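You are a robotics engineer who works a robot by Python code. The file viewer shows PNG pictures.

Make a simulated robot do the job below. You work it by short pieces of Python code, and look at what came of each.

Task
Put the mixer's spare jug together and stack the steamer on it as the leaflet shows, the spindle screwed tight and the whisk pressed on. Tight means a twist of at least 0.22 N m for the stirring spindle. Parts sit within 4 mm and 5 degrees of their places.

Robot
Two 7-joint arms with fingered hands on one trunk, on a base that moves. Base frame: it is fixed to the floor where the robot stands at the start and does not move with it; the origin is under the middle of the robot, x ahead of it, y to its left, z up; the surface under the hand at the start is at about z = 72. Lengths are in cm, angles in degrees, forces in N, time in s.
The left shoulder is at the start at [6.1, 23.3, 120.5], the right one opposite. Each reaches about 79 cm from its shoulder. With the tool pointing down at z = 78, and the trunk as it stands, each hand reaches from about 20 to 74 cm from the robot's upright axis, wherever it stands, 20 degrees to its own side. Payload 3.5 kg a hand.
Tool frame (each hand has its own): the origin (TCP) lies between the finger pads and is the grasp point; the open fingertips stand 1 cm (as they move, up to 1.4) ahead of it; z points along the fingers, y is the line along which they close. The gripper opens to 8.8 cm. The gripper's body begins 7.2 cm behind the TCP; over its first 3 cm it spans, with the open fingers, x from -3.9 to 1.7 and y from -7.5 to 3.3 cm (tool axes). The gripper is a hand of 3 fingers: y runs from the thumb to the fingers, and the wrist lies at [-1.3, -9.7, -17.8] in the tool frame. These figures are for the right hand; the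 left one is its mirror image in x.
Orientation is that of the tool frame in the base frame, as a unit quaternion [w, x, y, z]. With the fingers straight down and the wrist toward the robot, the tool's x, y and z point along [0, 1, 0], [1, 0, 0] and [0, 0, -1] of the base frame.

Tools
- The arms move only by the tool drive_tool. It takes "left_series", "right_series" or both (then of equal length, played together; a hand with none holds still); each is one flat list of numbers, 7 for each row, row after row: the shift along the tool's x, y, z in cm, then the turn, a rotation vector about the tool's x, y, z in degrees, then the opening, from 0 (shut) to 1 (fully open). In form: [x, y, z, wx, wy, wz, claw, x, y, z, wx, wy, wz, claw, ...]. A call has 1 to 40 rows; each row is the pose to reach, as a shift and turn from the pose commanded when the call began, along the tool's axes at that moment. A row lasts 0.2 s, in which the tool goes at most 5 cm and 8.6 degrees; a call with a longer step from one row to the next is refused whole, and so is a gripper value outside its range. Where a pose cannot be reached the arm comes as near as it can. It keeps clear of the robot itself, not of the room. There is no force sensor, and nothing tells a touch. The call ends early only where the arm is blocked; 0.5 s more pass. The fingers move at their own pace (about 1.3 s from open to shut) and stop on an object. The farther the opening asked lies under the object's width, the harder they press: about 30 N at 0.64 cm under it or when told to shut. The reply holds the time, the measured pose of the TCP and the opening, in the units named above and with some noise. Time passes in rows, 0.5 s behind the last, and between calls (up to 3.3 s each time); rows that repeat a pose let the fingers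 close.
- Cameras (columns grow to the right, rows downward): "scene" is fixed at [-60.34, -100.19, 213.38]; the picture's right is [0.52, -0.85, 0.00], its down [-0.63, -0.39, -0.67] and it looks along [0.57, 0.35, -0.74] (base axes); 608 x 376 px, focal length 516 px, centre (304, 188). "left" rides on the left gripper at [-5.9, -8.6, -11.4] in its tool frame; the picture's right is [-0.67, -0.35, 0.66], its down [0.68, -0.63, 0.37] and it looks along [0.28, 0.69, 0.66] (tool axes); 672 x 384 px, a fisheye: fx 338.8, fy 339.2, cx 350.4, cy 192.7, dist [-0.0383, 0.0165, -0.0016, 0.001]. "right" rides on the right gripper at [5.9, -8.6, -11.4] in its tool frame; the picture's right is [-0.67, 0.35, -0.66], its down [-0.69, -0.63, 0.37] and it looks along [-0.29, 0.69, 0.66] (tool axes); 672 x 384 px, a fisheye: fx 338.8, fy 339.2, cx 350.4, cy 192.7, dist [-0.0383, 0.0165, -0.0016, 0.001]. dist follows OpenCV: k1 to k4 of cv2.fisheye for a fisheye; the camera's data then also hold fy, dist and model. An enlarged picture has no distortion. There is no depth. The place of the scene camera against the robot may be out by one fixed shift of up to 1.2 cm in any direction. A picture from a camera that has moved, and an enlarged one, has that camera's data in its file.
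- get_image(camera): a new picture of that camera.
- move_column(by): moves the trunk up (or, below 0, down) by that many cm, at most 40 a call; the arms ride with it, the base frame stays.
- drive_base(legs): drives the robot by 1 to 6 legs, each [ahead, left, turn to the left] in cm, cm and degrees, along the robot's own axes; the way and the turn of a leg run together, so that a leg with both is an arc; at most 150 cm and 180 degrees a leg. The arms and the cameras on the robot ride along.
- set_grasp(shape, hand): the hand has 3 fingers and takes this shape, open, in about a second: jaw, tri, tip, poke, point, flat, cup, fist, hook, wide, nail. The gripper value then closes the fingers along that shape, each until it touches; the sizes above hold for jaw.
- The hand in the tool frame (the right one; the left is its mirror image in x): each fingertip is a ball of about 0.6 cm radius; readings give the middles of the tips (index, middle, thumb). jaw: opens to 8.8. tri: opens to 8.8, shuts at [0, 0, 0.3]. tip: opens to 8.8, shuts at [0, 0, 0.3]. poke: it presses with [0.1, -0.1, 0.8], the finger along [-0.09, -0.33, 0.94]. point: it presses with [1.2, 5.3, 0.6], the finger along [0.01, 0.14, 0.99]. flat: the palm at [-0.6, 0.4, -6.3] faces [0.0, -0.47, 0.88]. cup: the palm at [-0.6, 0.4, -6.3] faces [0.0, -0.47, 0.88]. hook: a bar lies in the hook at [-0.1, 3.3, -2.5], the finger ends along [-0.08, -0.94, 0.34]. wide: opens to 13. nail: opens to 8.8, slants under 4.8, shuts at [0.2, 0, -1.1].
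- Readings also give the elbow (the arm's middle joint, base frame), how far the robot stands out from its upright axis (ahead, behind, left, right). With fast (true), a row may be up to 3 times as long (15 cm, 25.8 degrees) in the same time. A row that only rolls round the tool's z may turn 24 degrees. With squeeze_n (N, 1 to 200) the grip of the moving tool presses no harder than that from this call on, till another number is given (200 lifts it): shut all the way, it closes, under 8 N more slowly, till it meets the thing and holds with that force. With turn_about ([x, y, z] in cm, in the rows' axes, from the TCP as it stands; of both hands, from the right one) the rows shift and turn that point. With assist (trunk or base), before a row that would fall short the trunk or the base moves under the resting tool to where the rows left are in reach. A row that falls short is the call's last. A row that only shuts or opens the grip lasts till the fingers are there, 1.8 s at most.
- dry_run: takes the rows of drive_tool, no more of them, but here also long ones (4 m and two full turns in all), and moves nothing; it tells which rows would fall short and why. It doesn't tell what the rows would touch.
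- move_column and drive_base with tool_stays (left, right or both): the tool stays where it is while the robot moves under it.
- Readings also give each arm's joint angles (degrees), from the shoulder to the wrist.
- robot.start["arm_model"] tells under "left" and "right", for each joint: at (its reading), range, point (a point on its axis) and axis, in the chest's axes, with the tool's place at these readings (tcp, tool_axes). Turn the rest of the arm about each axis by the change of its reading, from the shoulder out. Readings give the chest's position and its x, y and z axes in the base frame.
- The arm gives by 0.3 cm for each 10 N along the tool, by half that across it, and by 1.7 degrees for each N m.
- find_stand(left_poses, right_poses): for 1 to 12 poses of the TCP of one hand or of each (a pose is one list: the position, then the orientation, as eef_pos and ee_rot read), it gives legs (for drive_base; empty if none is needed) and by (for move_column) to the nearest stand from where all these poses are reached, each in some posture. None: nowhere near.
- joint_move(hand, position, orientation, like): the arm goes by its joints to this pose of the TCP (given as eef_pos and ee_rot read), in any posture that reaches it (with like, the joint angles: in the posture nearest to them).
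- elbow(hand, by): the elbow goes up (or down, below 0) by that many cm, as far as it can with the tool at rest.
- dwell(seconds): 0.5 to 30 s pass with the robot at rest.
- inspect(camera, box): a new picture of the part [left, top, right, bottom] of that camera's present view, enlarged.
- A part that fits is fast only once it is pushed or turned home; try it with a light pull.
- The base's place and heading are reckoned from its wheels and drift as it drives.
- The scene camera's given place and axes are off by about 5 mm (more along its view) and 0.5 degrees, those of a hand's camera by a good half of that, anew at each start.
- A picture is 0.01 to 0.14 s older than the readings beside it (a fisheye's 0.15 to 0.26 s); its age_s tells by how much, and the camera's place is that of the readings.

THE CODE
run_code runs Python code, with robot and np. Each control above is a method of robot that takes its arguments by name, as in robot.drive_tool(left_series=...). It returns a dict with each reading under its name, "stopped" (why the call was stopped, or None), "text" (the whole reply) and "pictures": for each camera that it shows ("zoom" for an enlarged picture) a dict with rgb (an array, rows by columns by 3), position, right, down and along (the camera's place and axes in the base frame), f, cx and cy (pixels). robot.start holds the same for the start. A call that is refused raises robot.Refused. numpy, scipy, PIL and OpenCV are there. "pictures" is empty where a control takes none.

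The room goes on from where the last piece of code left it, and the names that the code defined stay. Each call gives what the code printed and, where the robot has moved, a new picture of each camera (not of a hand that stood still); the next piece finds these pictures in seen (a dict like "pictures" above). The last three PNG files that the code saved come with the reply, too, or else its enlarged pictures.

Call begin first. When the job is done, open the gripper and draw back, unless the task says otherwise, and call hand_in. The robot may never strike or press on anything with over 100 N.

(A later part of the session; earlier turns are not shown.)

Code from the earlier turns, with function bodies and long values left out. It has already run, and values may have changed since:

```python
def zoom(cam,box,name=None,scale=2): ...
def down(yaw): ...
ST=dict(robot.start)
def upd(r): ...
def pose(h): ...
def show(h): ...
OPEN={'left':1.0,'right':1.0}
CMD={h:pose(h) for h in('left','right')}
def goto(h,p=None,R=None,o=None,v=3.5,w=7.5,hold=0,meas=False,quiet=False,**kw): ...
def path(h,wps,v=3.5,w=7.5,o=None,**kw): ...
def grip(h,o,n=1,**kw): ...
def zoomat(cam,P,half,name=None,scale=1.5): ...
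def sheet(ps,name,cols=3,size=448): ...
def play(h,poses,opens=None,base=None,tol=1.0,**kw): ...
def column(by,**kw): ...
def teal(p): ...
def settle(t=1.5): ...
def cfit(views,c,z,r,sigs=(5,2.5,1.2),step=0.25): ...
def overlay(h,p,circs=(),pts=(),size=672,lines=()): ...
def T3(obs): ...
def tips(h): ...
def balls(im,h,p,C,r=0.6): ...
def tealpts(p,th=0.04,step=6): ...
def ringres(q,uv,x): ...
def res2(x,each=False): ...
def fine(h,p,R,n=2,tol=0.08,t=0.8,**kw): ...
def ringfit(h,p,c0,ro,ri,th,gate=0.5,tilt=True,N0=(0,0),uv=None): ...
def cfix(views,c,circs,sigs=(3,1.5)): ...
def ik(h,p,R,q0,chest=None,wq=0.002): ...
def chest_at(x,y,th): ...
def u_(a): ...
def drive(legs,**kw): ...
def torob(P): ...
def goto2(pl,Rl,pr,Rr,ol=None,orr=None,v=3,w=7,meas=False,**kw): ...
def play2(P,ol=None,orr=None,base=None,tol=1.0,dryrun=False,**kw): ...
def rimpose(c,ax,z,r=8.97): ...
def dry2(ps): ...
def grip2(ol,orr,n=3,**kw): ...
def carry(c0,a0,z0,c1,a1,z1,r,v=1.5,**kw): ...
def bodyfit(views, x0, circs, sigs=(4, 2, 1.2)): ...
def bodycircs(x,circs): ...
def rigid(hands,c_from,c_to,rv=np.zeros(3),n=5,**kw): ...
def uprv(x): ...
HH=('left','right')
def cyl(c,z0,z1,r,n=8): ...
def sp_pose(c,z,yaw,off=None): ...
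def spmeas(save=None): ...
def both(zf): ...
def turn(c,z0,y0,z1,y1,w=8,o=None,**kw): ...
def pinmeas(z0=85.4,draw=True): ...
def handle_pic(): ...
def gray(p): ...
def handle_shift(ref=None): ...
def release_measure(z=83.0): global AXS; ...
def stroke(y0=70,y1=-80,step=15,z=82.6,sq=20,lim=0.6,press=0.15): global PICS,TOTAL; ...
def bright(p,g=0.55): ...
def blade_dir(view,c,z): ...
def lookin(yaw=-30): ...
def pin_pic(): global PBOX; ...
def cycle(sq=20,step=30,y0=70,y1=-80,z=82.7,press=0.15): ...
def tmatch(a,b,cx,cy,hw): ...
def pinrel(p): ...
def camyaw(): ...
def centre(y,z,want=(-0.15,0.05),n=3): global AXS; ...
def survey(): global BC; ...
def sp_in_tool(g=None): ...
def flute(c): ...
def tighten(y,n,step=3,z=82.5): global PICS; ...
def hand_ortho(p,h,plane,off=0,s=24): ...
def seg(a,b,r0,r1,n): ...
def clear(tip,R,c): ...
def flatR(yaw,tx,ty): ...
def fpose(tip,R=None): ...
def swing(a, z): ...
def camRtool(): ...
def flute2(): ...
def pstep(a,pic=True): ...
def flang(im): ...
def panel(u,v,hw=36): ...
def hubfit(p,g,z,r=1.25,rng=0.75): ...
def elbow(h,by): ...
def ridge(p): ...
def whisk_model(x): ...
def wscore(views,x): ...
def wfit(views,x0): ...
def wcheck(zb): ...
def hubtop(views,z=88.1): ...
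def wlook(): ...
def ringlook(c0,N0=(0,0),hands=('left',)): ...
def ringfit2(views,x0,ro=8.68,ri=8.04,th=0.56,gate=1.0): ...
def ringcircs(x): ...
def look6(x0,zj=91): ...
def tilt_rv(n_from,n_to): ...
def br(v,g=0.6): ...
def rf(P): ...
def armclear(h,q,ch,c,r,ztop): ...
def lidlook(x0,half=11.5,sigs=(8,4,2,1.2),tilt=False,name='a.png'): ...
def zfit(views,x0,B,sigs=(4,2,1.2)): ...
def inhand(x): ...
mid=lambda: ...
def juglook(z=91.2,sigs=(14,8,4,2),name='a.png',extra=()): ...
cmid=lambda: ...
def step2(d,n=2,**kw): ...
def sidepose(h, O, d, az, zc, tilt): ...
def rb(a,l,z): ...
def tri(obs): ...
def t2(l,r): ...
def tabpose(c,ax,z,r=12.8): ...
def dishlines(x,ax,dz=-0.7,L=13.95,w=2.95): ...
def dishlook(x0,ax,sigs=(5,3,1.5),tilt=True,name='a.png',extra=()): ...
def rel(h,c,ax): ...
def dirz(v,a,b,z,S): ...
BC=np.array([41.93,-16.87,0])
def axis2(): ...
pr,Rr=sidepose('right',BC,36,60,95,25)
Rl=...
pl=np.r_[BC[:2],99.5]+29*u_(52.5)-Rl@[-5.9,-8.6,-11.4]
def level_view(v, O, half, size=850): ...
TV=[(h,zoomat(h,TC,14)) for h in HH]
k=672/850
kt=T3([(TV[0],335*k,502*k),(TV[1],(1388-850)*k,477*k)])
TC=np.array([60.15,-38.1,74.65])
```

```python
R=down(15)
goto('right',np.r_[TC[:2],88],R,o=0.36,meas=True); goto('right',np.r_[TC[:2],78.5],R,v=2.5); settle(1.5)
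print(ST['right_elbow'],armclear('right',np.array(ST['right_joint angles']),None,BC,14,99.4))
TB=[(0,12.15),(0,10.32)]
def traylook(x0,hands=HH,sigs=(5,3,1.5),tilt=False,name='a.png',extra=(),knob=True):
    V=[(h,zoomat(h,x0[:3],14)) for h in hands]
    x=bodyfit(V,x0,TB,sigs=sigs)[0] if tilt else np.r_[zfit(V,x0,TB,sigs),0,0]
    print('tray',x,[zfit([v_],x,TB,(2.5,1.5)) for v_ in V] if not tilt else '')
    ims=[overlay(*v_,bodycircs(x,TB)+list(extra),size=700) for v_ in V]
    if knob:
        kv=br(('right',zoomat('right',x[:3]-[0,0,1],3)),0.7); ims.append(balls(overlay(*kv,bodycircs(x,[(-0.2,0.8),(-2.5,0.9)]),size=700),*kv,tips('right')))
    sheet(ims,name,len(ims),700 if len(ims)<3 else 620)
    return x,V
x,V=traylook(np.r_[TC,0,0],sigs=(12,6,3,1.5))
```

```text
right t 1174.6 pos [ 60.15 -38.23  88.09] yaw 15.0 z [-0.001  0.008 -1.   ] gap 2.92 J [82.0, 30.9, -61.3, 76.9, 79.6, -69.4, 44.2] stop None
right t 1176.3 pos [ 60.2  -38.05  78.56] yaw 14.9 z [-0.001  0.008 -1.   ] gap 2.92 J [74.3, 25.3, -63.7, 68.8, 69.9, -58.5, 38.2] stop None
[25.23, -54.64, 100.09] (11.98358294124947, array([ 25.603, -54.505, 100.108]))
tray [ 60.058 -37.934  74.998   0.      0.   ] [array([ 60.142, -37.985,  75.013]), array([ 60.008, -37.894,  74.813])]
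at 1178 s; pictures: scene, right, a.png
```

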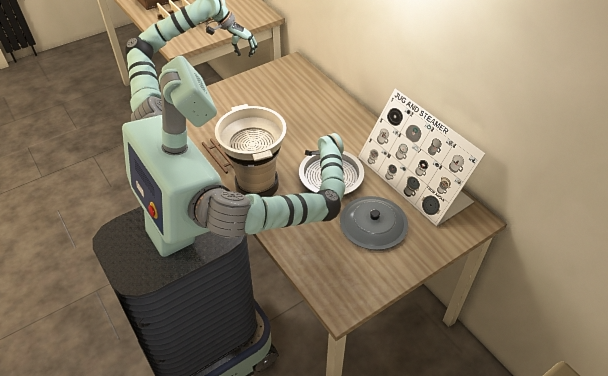

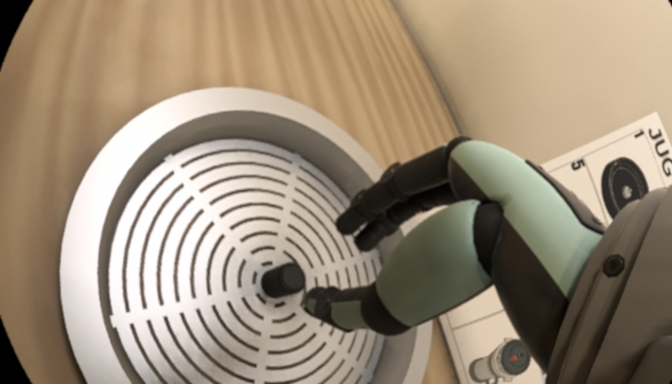

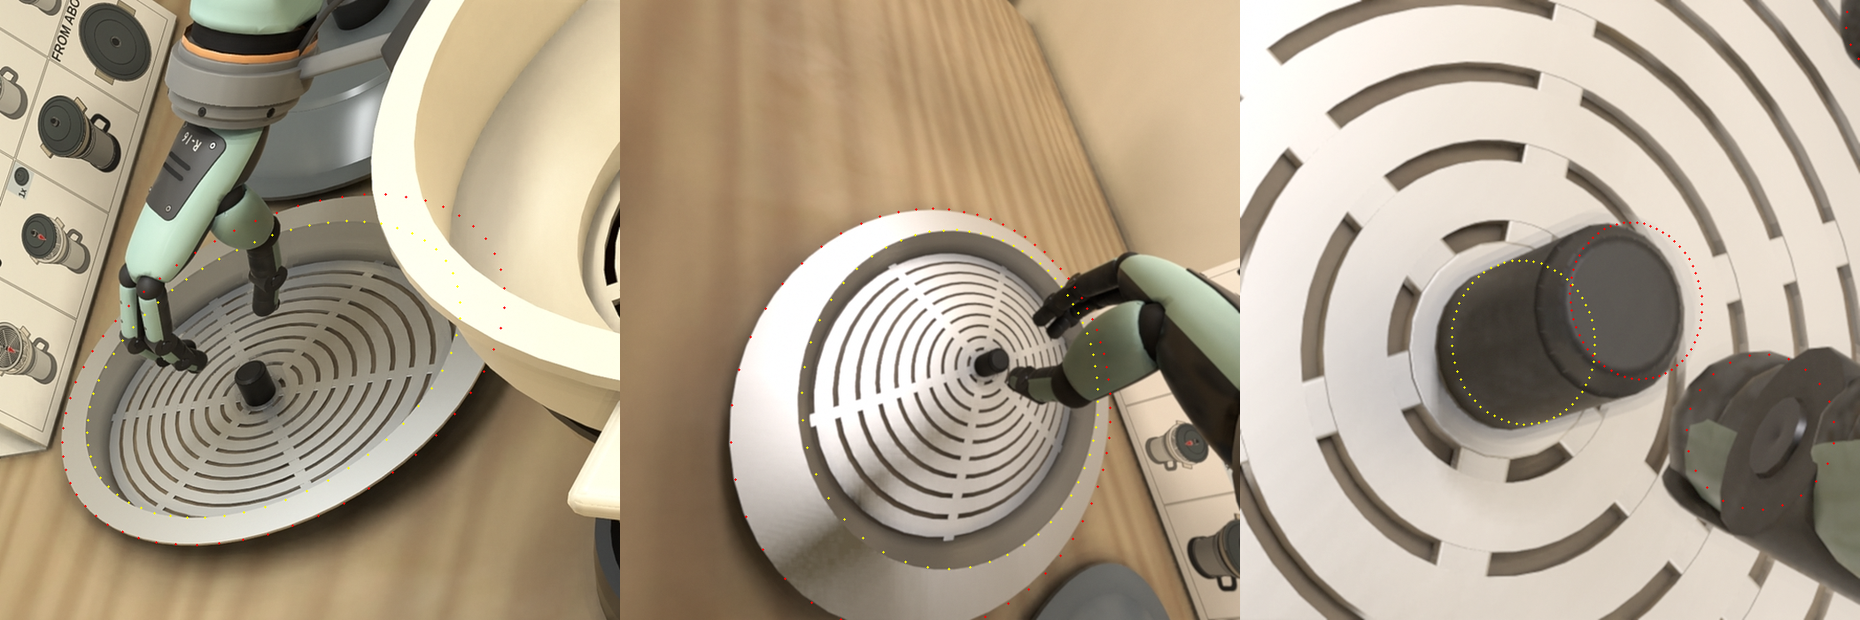

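```python
TC=np.array([60.01,-37.89,74.8])
pg=np.r_[TC[:2],73.7]+R@[0.18,0.1,0]
goto('right',pg+[0,0,2],R,v=1.5); goto('right',pg,R,v=0.8); settle(1.2)
x,V=traylook(np.r_[TC,0,0],hands=['right'],name='b.png'); pt,Rt=pose('right'); print('knob in tool',Rt.T@(x[:3]-pt), np.array(ST['right_fingertips']))
```

```text
right t 1178.5 pos [ 60.04 -37.63  75.74] yaw 14.9 z [-0.001  0.008 -1.   ] gap 2.92 J [72.2, 23.1, -64.5, 65.6, 67.1, -55.1, 36.6] stop None
right t 1179.8 pos [ 60.07 -37.66  73.85] yaw 14.9 z [-0.001  0.008 -1.   ] gap 2.92 J [71.0, 21.5, -64.9, 62.5, 65.8, -52.3, 34.4] stop None
tray [ 59.995 -37.757  74.85    0.      0.   ] [array([ 59.994, -37.756,  74.85 ])]
knob in tool [-0.069 -0.097 -0.991] [[ 0.47  2.18  0.38]
 [-0.94  2.28  0.4 ]
 [ 0.04 -2.25  0.29]]
at 1181 s; pictures: scene, right, b.png
```

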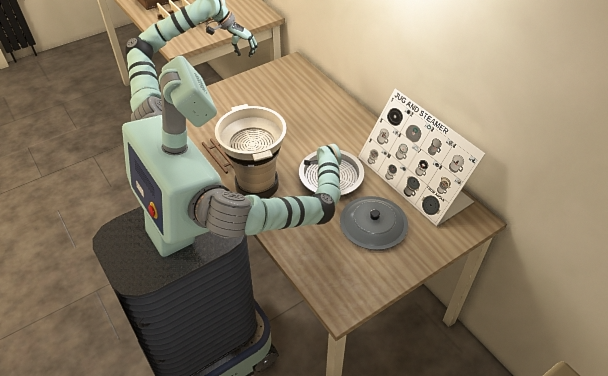

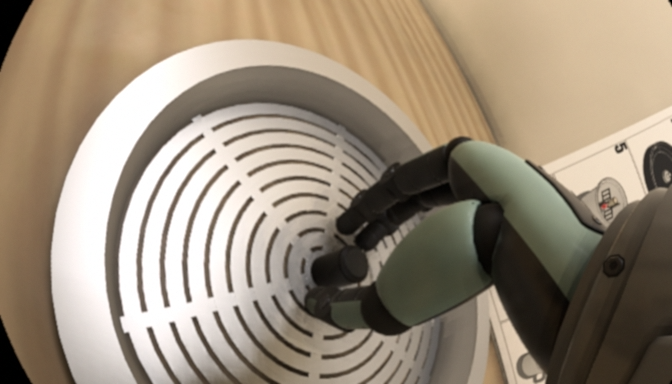

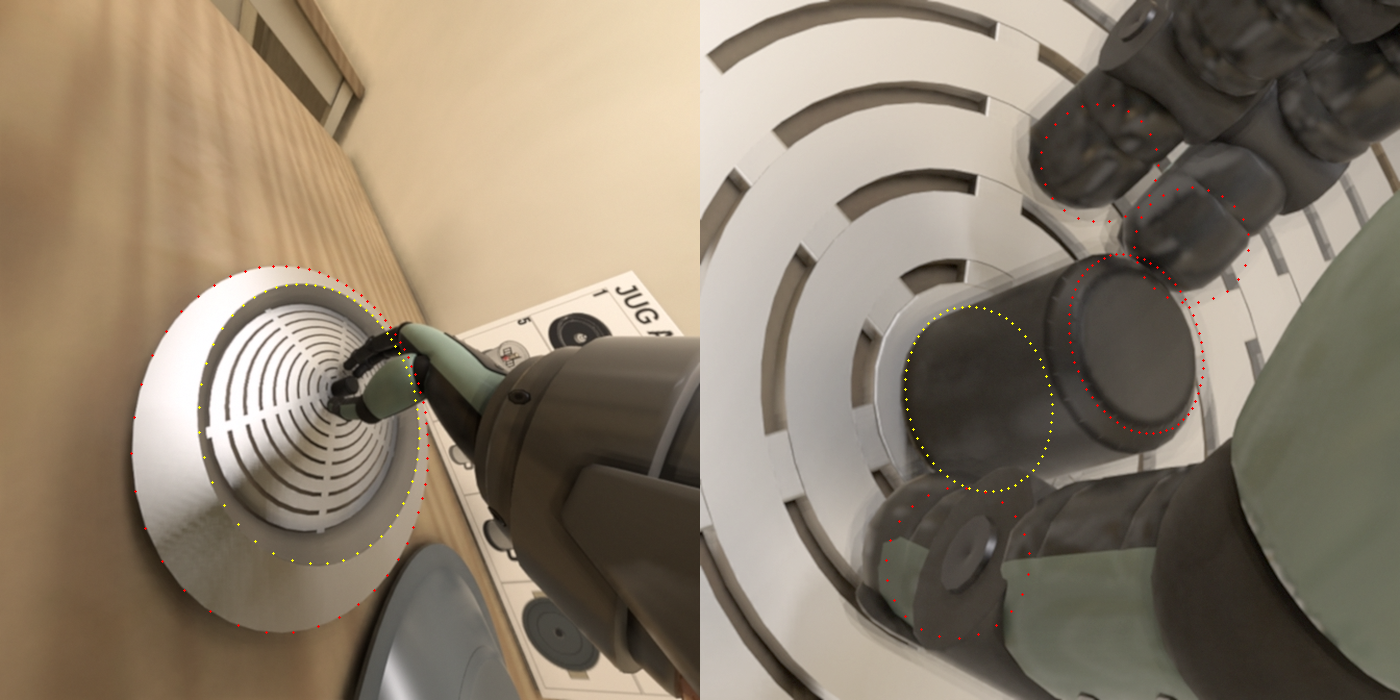

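```python
pg=pg+R@[0.08,-0.08,0]+[0,0,-0.2]
goto('right',pg,R,v=0.8)
grip('right',0.0,4,squeeze_n=14); settle(1.0); show('right'); print(np.array(ST['right_fingertips']))
goto('right',pg+[0,0,2.5],R,v=0.7); settle(1.0)
x,V=traylook(np.r_[TC+[0,0,2.5],0,0],tilt=True); pt,Rt=pose('right'); print('tray in tool',Rt.T@(x[:3]-pt))
```

```text
right t 1181.5 pos [ 60.08 -37.54  73.6 ] yaw 14.9 z [ 0.002  0.006 -1.   ] gap 2.92 J [70.7, 21.4, -64.9, 62.3, 65.4, -52.0, 34.3] stop None
right t 1183.5 pos [ 60.08 -37.53  73.56] yaw 15.0 z [-0.001  0.008 -1.   ] gap 0.85 J [70.7, 21.4, -64.9, 62.3, 65.4, -52.0, 34.3] stop None
right t 1184.5 pos [ 60.07 -37.53  73.56] yaw 15.0 z [-0.001  0.008 -1.   ] gap 0.84 J [70.7, 21.4, -64.9, 62.3, 65.4, -52.0, 34.3] stop None
[[ 0.51  0.8   0.32]
 [-0.97  1.11  0.38]
 [-0.04 -1.18  0.18]]
right t 1186.0 pos [ 60.12 -37.76  76.1 ] yaw 14.9 z [-0.001  0.006 -1.   ] gap 0.77 J [72.2, 23.4, -63.9, 66.4, 67.0, -55.9, 36.9] stop None
tray [ 60.257 -38.222  77.541   0.042  -0.038] 
tray in tool [-0.491  0.02  -1.485]
at 1187 s; pictures: scene, right, a.png
```

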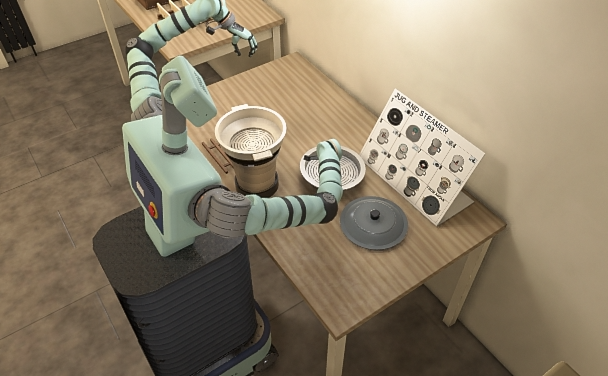

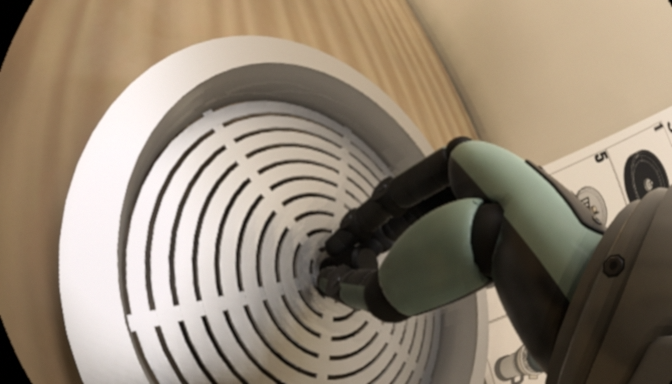

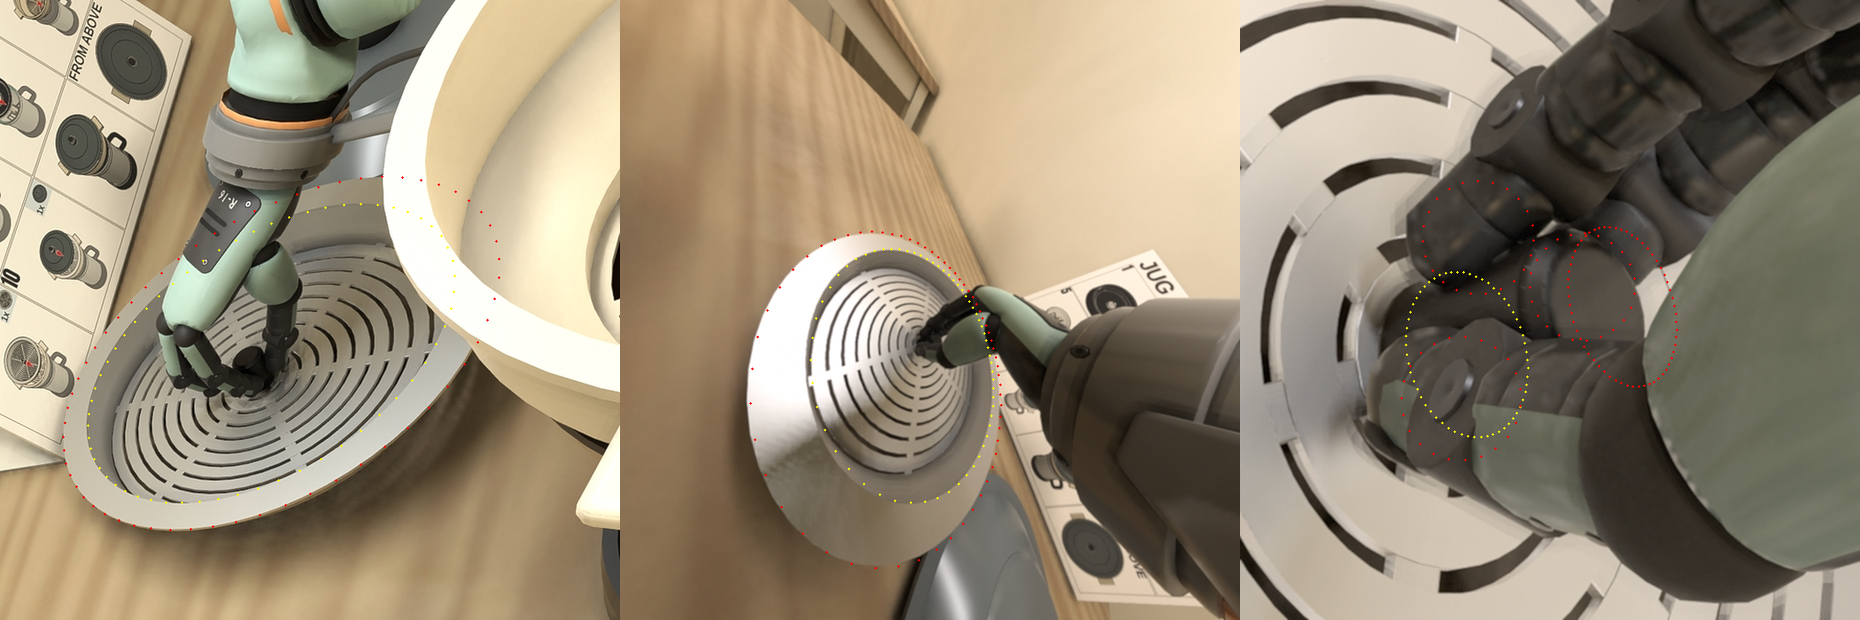

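```python
def circum(T):
    A=2*(T[1:,:2]-T[0,:2]); b=(T[1:,:2]**2).sum(1)-(T[0,:2]**2).sum(); c=np.linalg.solve(A,b); return c.round(2),round(np.linalg.norm(T[0,:2]-c),2)
for i in range(3):
    T=np.array(ST['right_fingertips']); print(T.ravel(),circum(T),ST['right_finger_gap'])
    settle(2.0)
x,V=traylook(x,tilt=True); pt,Rt=pose('right'); print('tray in tool',Rt.T@(x[:3]-pt))
```

```text
[ 0.53  0.59  0.25 -1.02  1.21  0.39 -0.07 -1.09  0.19] (array([-0.59,  0.04]), 1.25) 0.8
[ 0.53  0.59  0.25 -1.02  1.21  0.39 -0.07 -1.09  0.19] (array([-0.59,  0.04]), 1.25) 0.79
[ 0.53  0.59  0.25 -1.01  1.07  0.43  0.06 -1.07  0.31] (array([-0.5 , -0.01]), 1.2) 0.6
tray [ 60.202 -38.228  77.531   0.033  -0.037] 
tray in tool [-0.483 -0.035 -1.475]
at 1193 s; pictures: scene, a.png
```

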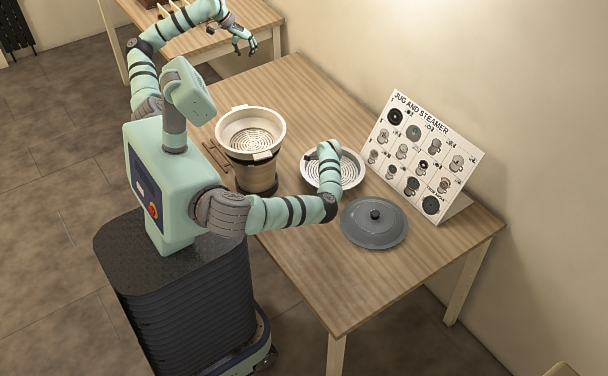

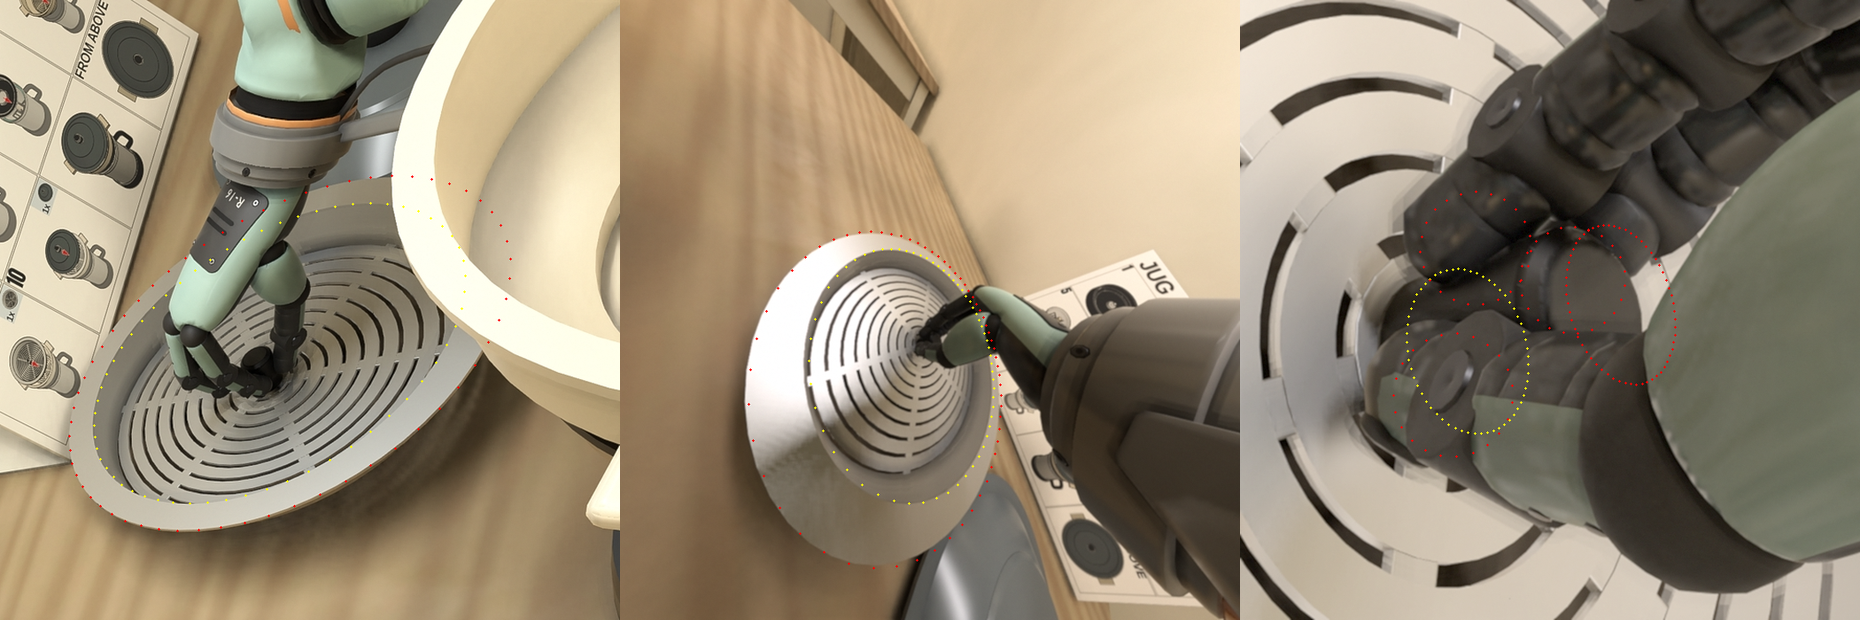

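```python
goto('right',pg+[0,0,1.6],R,v=0.7)
kvs=[]
for i in range(4):
    path('right',[(pg+[-1.0,0,2.6],R),(pg+[0,0,1.6],R)],v=1.2); settle(4)
    T=np.array(ST['right_fingertips']); print(ST['clock'],T.ravel(),circum(T),ST['right_finger_gap'])
    kvs.append(overlay(*br(('right',zoom('right',[290,210,400,320],None)),0.7),size=450))
sheet(kvs,'b.png',4,450)
x,V=traylook(x-[0,0,0.9,0,0],tilt=True,knob=False); pt,Rt=pose('right'); print('tray in tool',Rt.T@(x[:3]-pt))
```

```text
right t 1193.7 pos [ 59.99 -37.47  75.23] yaw 14.9 z [-0.001  0.008 -1.   ] gap 0.72 J [71.5, 22.7, -64.2, 65.2, 66.3, -54.7, 36.3] stop None
right t 1194.9 pos [ 59.98 -37.52  75.19] yaw 15.0 z [-0.001  0.008 -1.   ] gap 0.72 J [72.3, 23.5, -65.0, 66.3, 66.6, -54.8, 37.3] stop None
1198.9 [ 0.51  0.48  0.2  -0.88  1.12  0.4   0.01 -1.18  0.22] (array([-0.6 , -0.09]), 1.25) 0.81
right t 1200.1 pos [ 59.93 -37.63  75.12] yaw 15.0 z [-0.001  0.008 -1.   ] gap 0.79 J [72.2, 23.5, -64.9, 66.3, 66.7, -54.9, 37.1] stop None
1204.1 [ 0.37  0.47  0.36 -0.92  1.15  0.44 -0.06 -1.09  0.22] (array([-0.74, -0.06]), 1.23) 0.7
right t 1205.3 pos [ 59.97 -37.77  75.14] yaw 14.9 z [-0.001  0.008 -1.   ] gap 0.7 J [72.2, 23.4, -64.7, 66.0, 66.8, -54.9, 36.8] stop None
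1209.3 [ 0.56  0.59  0.32 -1.07  1.1   0.32  0.12 -1.01  0.14] (array([-0.51,  0.02]), 1.21) 0.7
right t 1210.7 pos [ 59.98 -37.59  75.02] yaw 15.0 z [ 0.001  0.002 -1.   ] gap 0.75 J [72.1, 23.1, -64.7, 65.9, 66.1, -55.0, 37.0] stop None
1214.7 [ 0.67 -0.15  0.24 -1.    0.2   0.27 -0.08  0.54  0.04] (array([-0.25, -0.4 ]), 0.96) 0.0
tray [ 59.655 -39.614  74.94   -0.002  -0.003] 
tray in tool [-1.878 -0.849  0.118]
at 1218 s; pictures: scene, right, b.png, a.png
```

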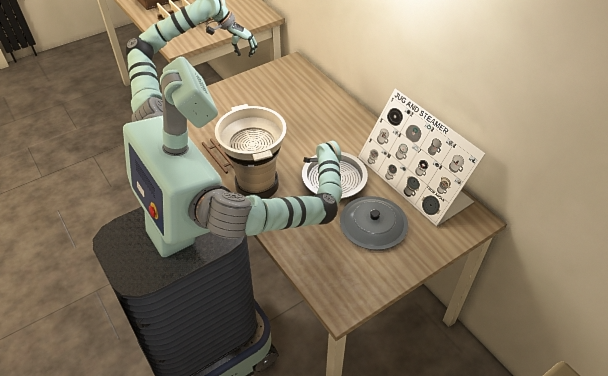

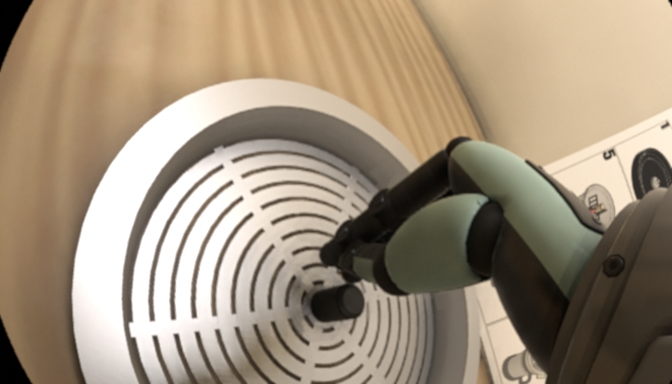

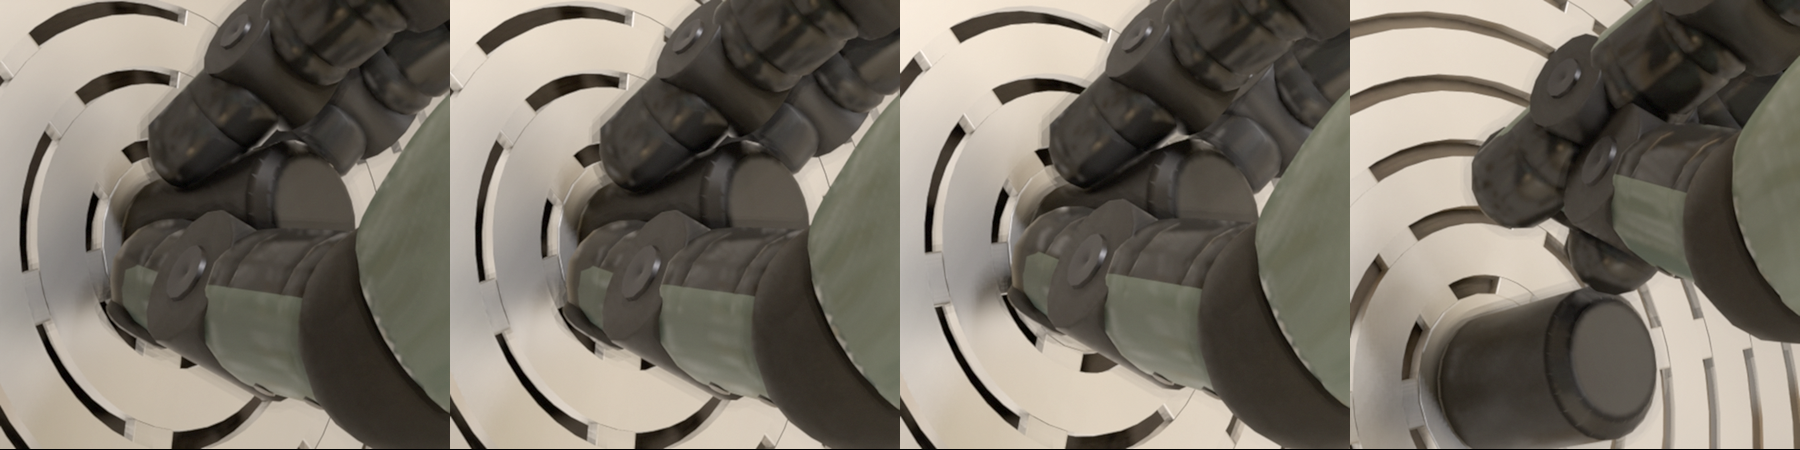

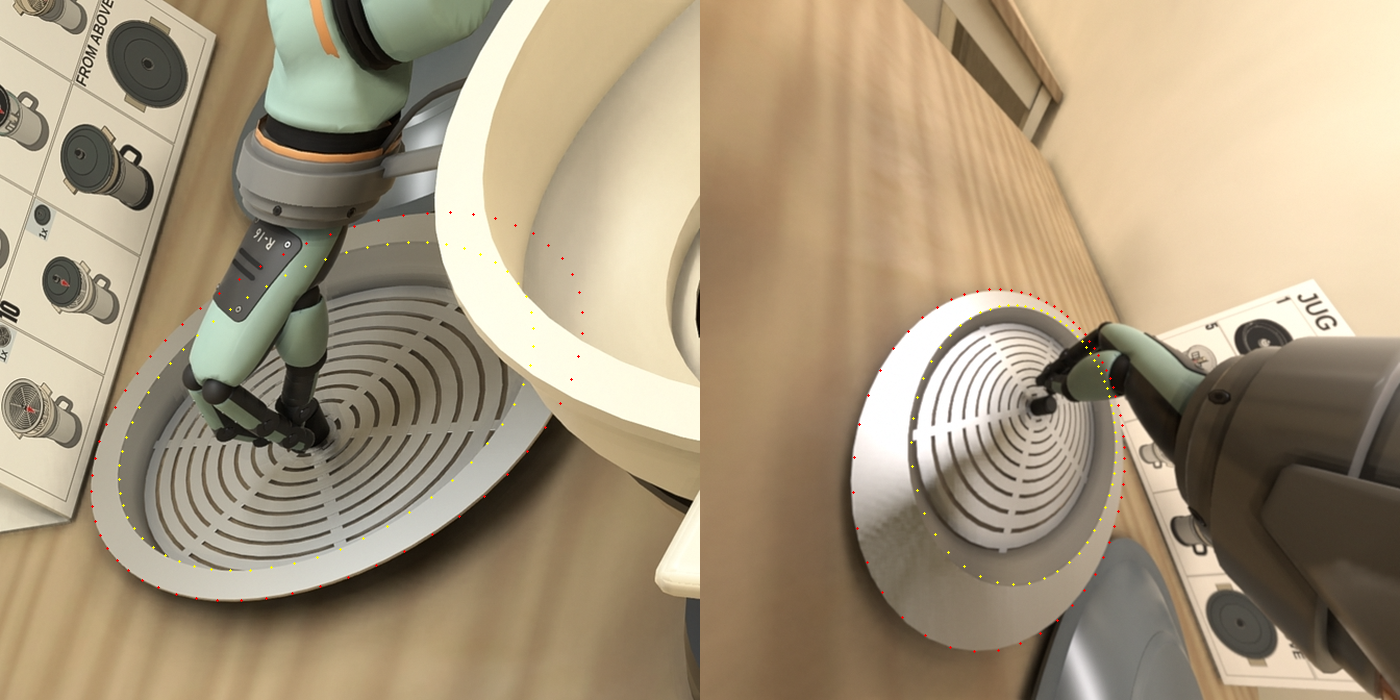

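```python
TC=np.array([59.6,-39.5,74.85])
goto('right',pg+[0,0,6],R,v=1.5)
upd(robot.set_grasp(shape='tri',hand='right')); OPEN['right']=1.0; CMD['right']=pose('right')
ims=[]
for o in(0.5,0.3,0.2,0.12):
    play('right',[CMD['right']]*2,[o]*2,squeeze_n=200); settle(0.6); print(o,ST['right_finger_gap'],np.array(ST['right_fingertips']).ravel())
    ims.append(overlay(*br(('right',zoom('right',[270,160,440,340],None)),0.7),size=450))
sheet(ims,'a.png',4,450)
```

```text
right t 1221.5 pos [ 60.04 -37.65  79.7 ] yaw 15.0 z [ 0.003  0.    -1.   ] gap 0.0 J [75.1, 26.1, -62.9, 71.6, 69.8, -61.5, 40.7] stop None
0.5 4.39 [ 0.69  2.86  0.22 -0.67  2.88  0.28  0.04 -2.9   0.36]
0.3 2.7 [ 0.71  1.9   0.33 -0.71  1.92  0.41 -0.01 -1.95  0.36]
0.2 1.89 [ 0.69  1.49  0.35 -0.72  1.38  0.31  0.08 -1.48  0.26]
0.12 1.0 [ 0.69  1.08  0.35 -0.67  1.09  0.3  -0.02 -1.2   0.26]
at 1230 s; pictures: scene, right, a.png
```

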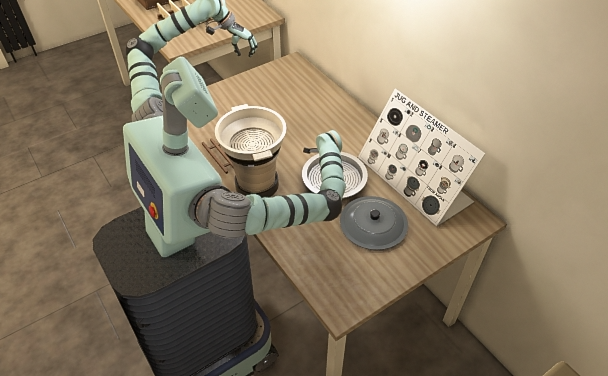

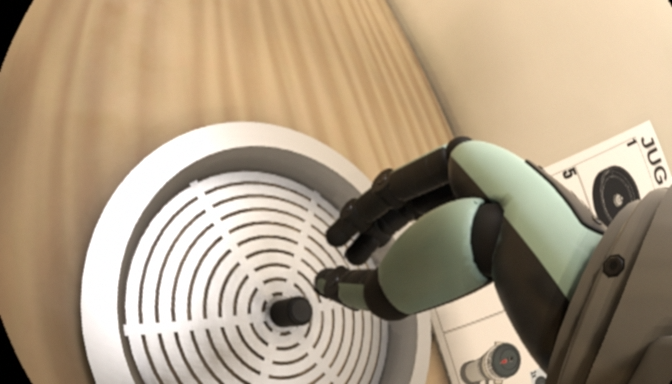

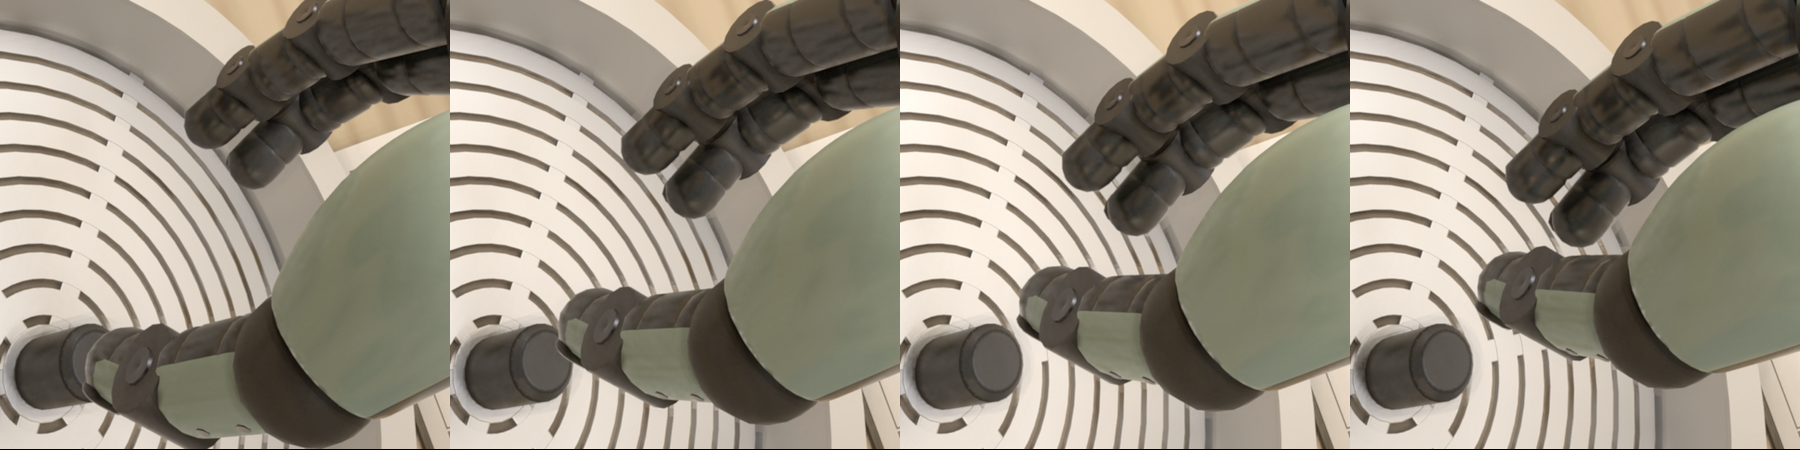

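```python
goto('right',np.r_[TC[:2],78],R,o=0.34,v=1.5); settle(1.0)
x,V=traylook(np.r_[TC,0,0],hands=['right'],name='b.png'); TC=np.r_[x[:2],74.85]
pg=np.r_[TC[:2],73.55]
goto('right',pg+[0,0,2],R,v=1.5); goto('right',pg,R,v=0.8); settle(1.0)
for i in range(3):
    x,V=traylook(np.r_[TC,0,0],hands=['right'],name='b.png'); pt,Rt=pose('right'); e=Rt.T@(x[:3]-pt); print('knob in tool',e)
    if abs(e[0])<0.07 and abs(e[1]-0.08)<0.15: break
    pg=pg+R@[e[0],e[1]-0.08,0]; goto('right',pg,R,v=0.8); settle(1.0)
```

```text
right t 1231.2 pos [ 59.41 -39.51  77.86] yaw 15.0 z [ 0.003  0.    -1.   ] gap 2.74 J [73.5, 28.1, -64.4, 71.3, 69.7, -57.7, 38.1] stop None
tray [ 59.675 -39.535  74.84    0.      0.   ] [array([ 59.677, -39.53 ,  74.843])]
right t 1232.9 pos [ 59.53 -39.66  75.25] yaw 15.0 z [ 0.001  0.002 -1.   ] gap 2.77 J [71.8, 26.2, -64.9, 67.8, 67.8, -54.4, 35.6] stop None
right t 1234.2 pos [ 59.65 -39.42  73.4 ] yaw 15.0 z [ 0.003  0.    -1.   ] gap 2.77 J [70.6, 24.5, -65.3, 64.6, 66.5, -51.7, 33.5] stop None
tray [ 59.646 -39.516  74.797   0.      0.   ] [array([ 59.647, -39.516,  74.798])]
knob in tool [-0.075 -0.01  -1.397]
right t 1235.7 pos [ 59.6  -39.69  73.55] yaw 15.0 z [ 0.003  0.    -1.   ] gap 2.77 J [70.6, 24.6, -65.2, 64.7, 66.5, -51.8, 33.5] stop None
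tray [ 59.579 -39.525  74.855   0.      0.   ] [array([ 59.579, -39.526,  74.856])]
knob in tool [ 0.154  0.023 -1.305]
right t 1237.2 pos [ 59.5  -39.59  73.4 ] yaw 15.0 z [ 0.003  0.    -1.   ] gap 2.77 J [70.4, 24.7, -65.3, 65.1, 66.2, -51.8, 33.9] stop None
tray [ 59.563 -39.467  74.774   0.      0.   ] [array([ 59.562, -39.47 ,  74.772])]
knob in tool [ 0.102  0.096 -1.374]
right t 1238.7 pos [ 59.39 -39.39  73.47] yaw 15.0 z [ 0.003  0.    -1.   ] gap 2.77 J [70.4, 24.6, -65.3, 65.4, 66.0, -52.0, 34.3] stop None
at 1240 s; pictures: scene, right, b.png
```

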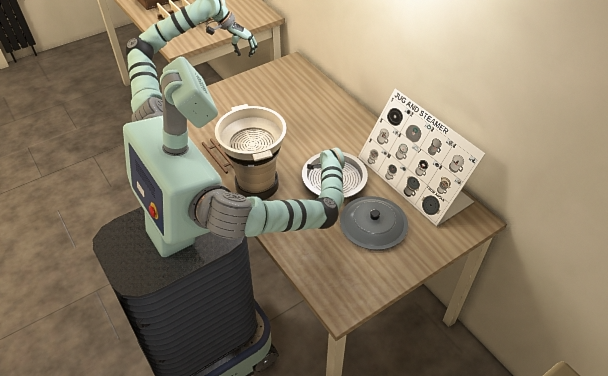

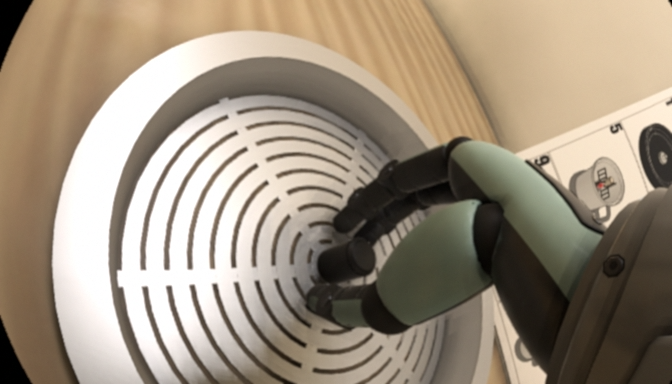

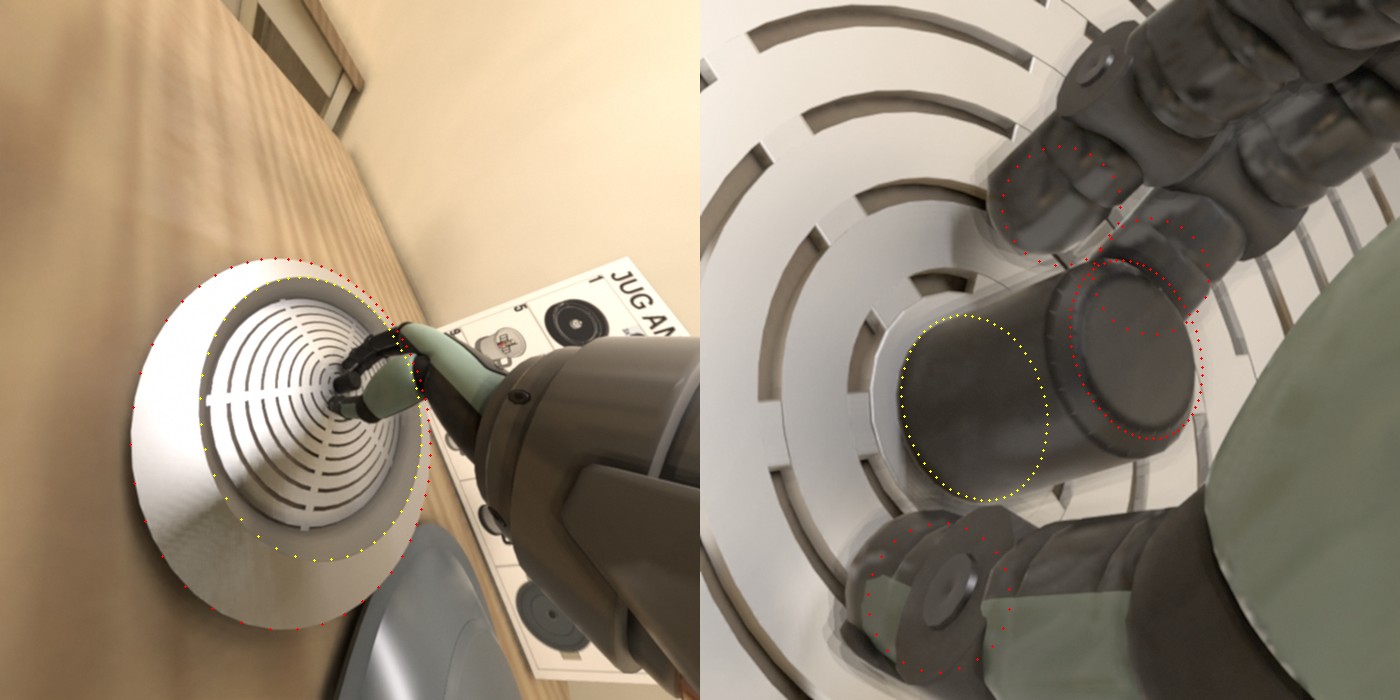

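```python
pg=pg+R@[-0.12,0.08,0]; goto('right',pg,R,v=0.8)
def tipsavg(n=4):
    L=[]
    for i in range(n):
        settle(0.5); L.append(np.array(ST['right_fingertips']))
    T=np.mean(L,0); print(round(ST['clock']),T.ravel().round(2),circum(T),ST['right_finger_gap'])
for o in(0.17,0.125):
    play('right',[CMD['right']]*2,[o]*2,squeeze_n=200); tipsavg(3)
x,V=traylook(np.r_[TC,0,0],hands=['right'],tilt=True); pt,Rt=pose('right'); print('tray in tool',Rt.T@(x[:3]-pt))
```

```text
right t 1240.2 pos [ 59.51 -39.55  73.55] yaw 15.0 z [ 0.003  0.    -1.   ] gap 2.77 J [70.5, 24.5, -65.2, 64.9, 66.3, -51.8, 33.7] stop None
1243 [ 0.66  1.26  0.35 -0.73  1.34  0.29 -0.04 -1.18  0.2 ] (array([-0.1 ,  0.16]), 1.34) 1.44
1246 [ 0.74  1.13  0.29 -0.73  1.25  0.29  0.07 -1.13  0.2 ] (array([-0.08,  0.14]), 1.28) 1.31
tray [ 59.633 -39.512  74.789  -0.008   0.003] 
tray in tool [-0.003  0.12  -1.239]
at 1246 s; pictures: scene, right, a.png
```

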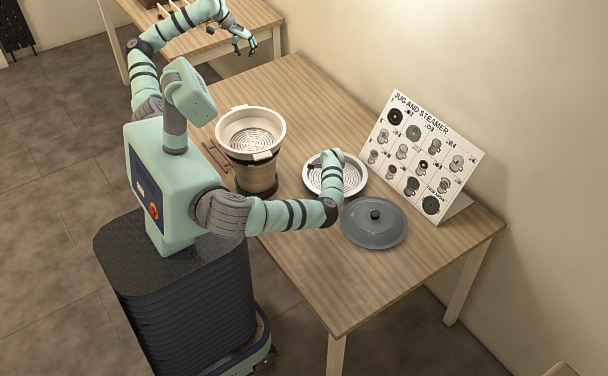

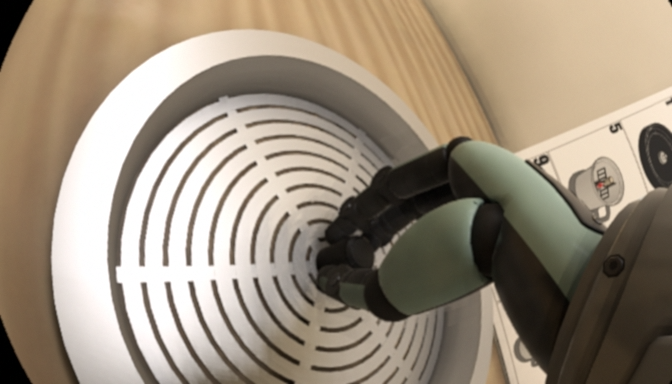

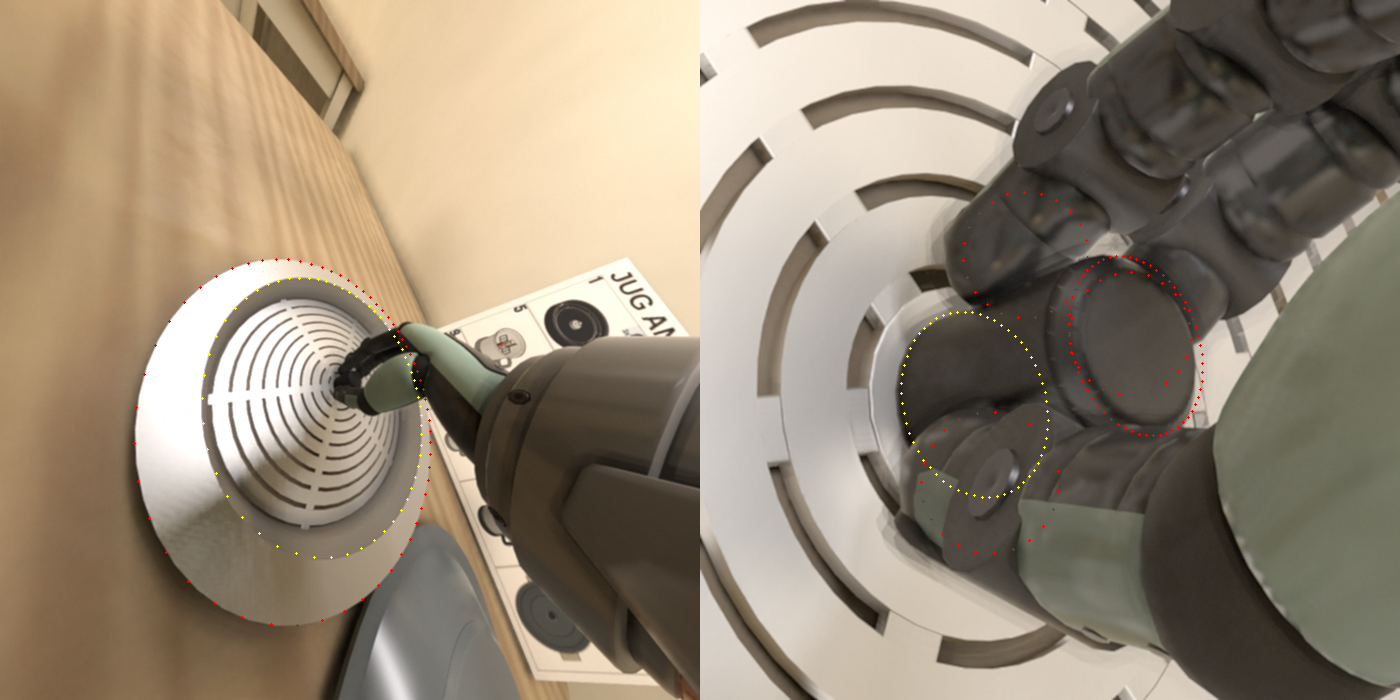

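```python
goto('right',pg+[0,0,0.9],R,v=0.5); kvs=[]
for i in range(5):
    path('right',[(pg+[-1.0,0.5,1.2],R),(pg+[0,0,0.9],R)],v=1.0); settle(5); tipsavg(3)
    kvs.append(overlay(*br(('right',zoom('right',[290,210,400,320],None)),0.7),size=380))
    if ST['right_finger_gap']<0.7: break
sheet(kvs,'b.png',5,380)
x,V=traylook(np.r_[TC+[0,0,0.9],0,0],tilt=True,knob=False); pt,Rt=pose('right'); print('tray in tool',Rt.T@(x[:3]-pt))
```

```text
right t 1246.7 pos [ 59.49 -39.44  74.39] yaw 15.0 z [ 0.003  0.    -1.   ] gap 1.32 J [71.0, 25.3, -64.9, 66.4, 66.8, -53.3, 34.8] stop None
right t 1248.0 pos [ 59.48 -39.49  74.4 ] yaw 15.0 z [ 0.001  0.002 -1.   ] gap 1.24 J [71.0, 25.3, -64.7, 66.4, 67.0, -53.4, 34.6] stop None
1254 [ 0.74  1.31  0.31 -0.78  1.33  0.33 -0.   -1.23  0.32] (array([-0.03,  0.16]), 1.39) 1.24
right t 1255.8 pos [ 59.47 -39.59  74.36] yaw 15.0 z [ 0.001  0.002 -1.   ] gap 1.19 J [70.8, 25.4, -64.6, 66.8, 66.8, -53.6, 34.8] stop None
1262 [ 0.67  1.16  0.37 -0.7   1.29  0.29 -0.05 -1.27  0.29] (array([-0.13,  0.07]), 1.35) 1.16
right t 1263.7 pos [ 59.51 -39.48  74.5 ] yaw 15.0 z [ 0.001  0.002 -1.   ] gap 1.08 J [70.8, 25.3, -64.5, 66.6, 66.8, -53.6, 34.7] stop None
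1270 [ 0.68  1.2   0.4  -0.76  1.27  0.39  0.03 -1.29  0.32] (array([-0.1 ,  0.07]), 1.37) 1.15
right t 1271.5 pos [ 59.51 -39.48  74.52] yaw 15.0 z [ 0.003  0.    -1.   ] gap 1.09 J [70.8, 25.3, -64.3, 66.7, 66.7, -53.8, 34.8] stop None
1278 [ 0.73  1.2   0.3  -0.83  1.22  0.3  -0.02 -1.2   0.18] (array([-0.07,  0.13]), 1.33) 1.19
right t 1279.3 pos [ 59.54 -39.51  74.53] yaw 15.0 z [ 0.003  0.    -1.   ] gap 1.29 J [70.7, 25.2, -64.2, 66.6, 66.7, -53.8, 34.6] stop None
1286 [ 0.72  1.14  0.29 -0.8   1.17  0.3   0.02 -1.23  0.23] (array([-0.06,  0.08]), 1.32) 1.23
tray [ 59.684 -39.549  74.978  -0.001  -0.002] 
tray in tool [-0.182  0.029 -0.468]
at 1286 s; pictures: scene, right, b.png, a.png
```

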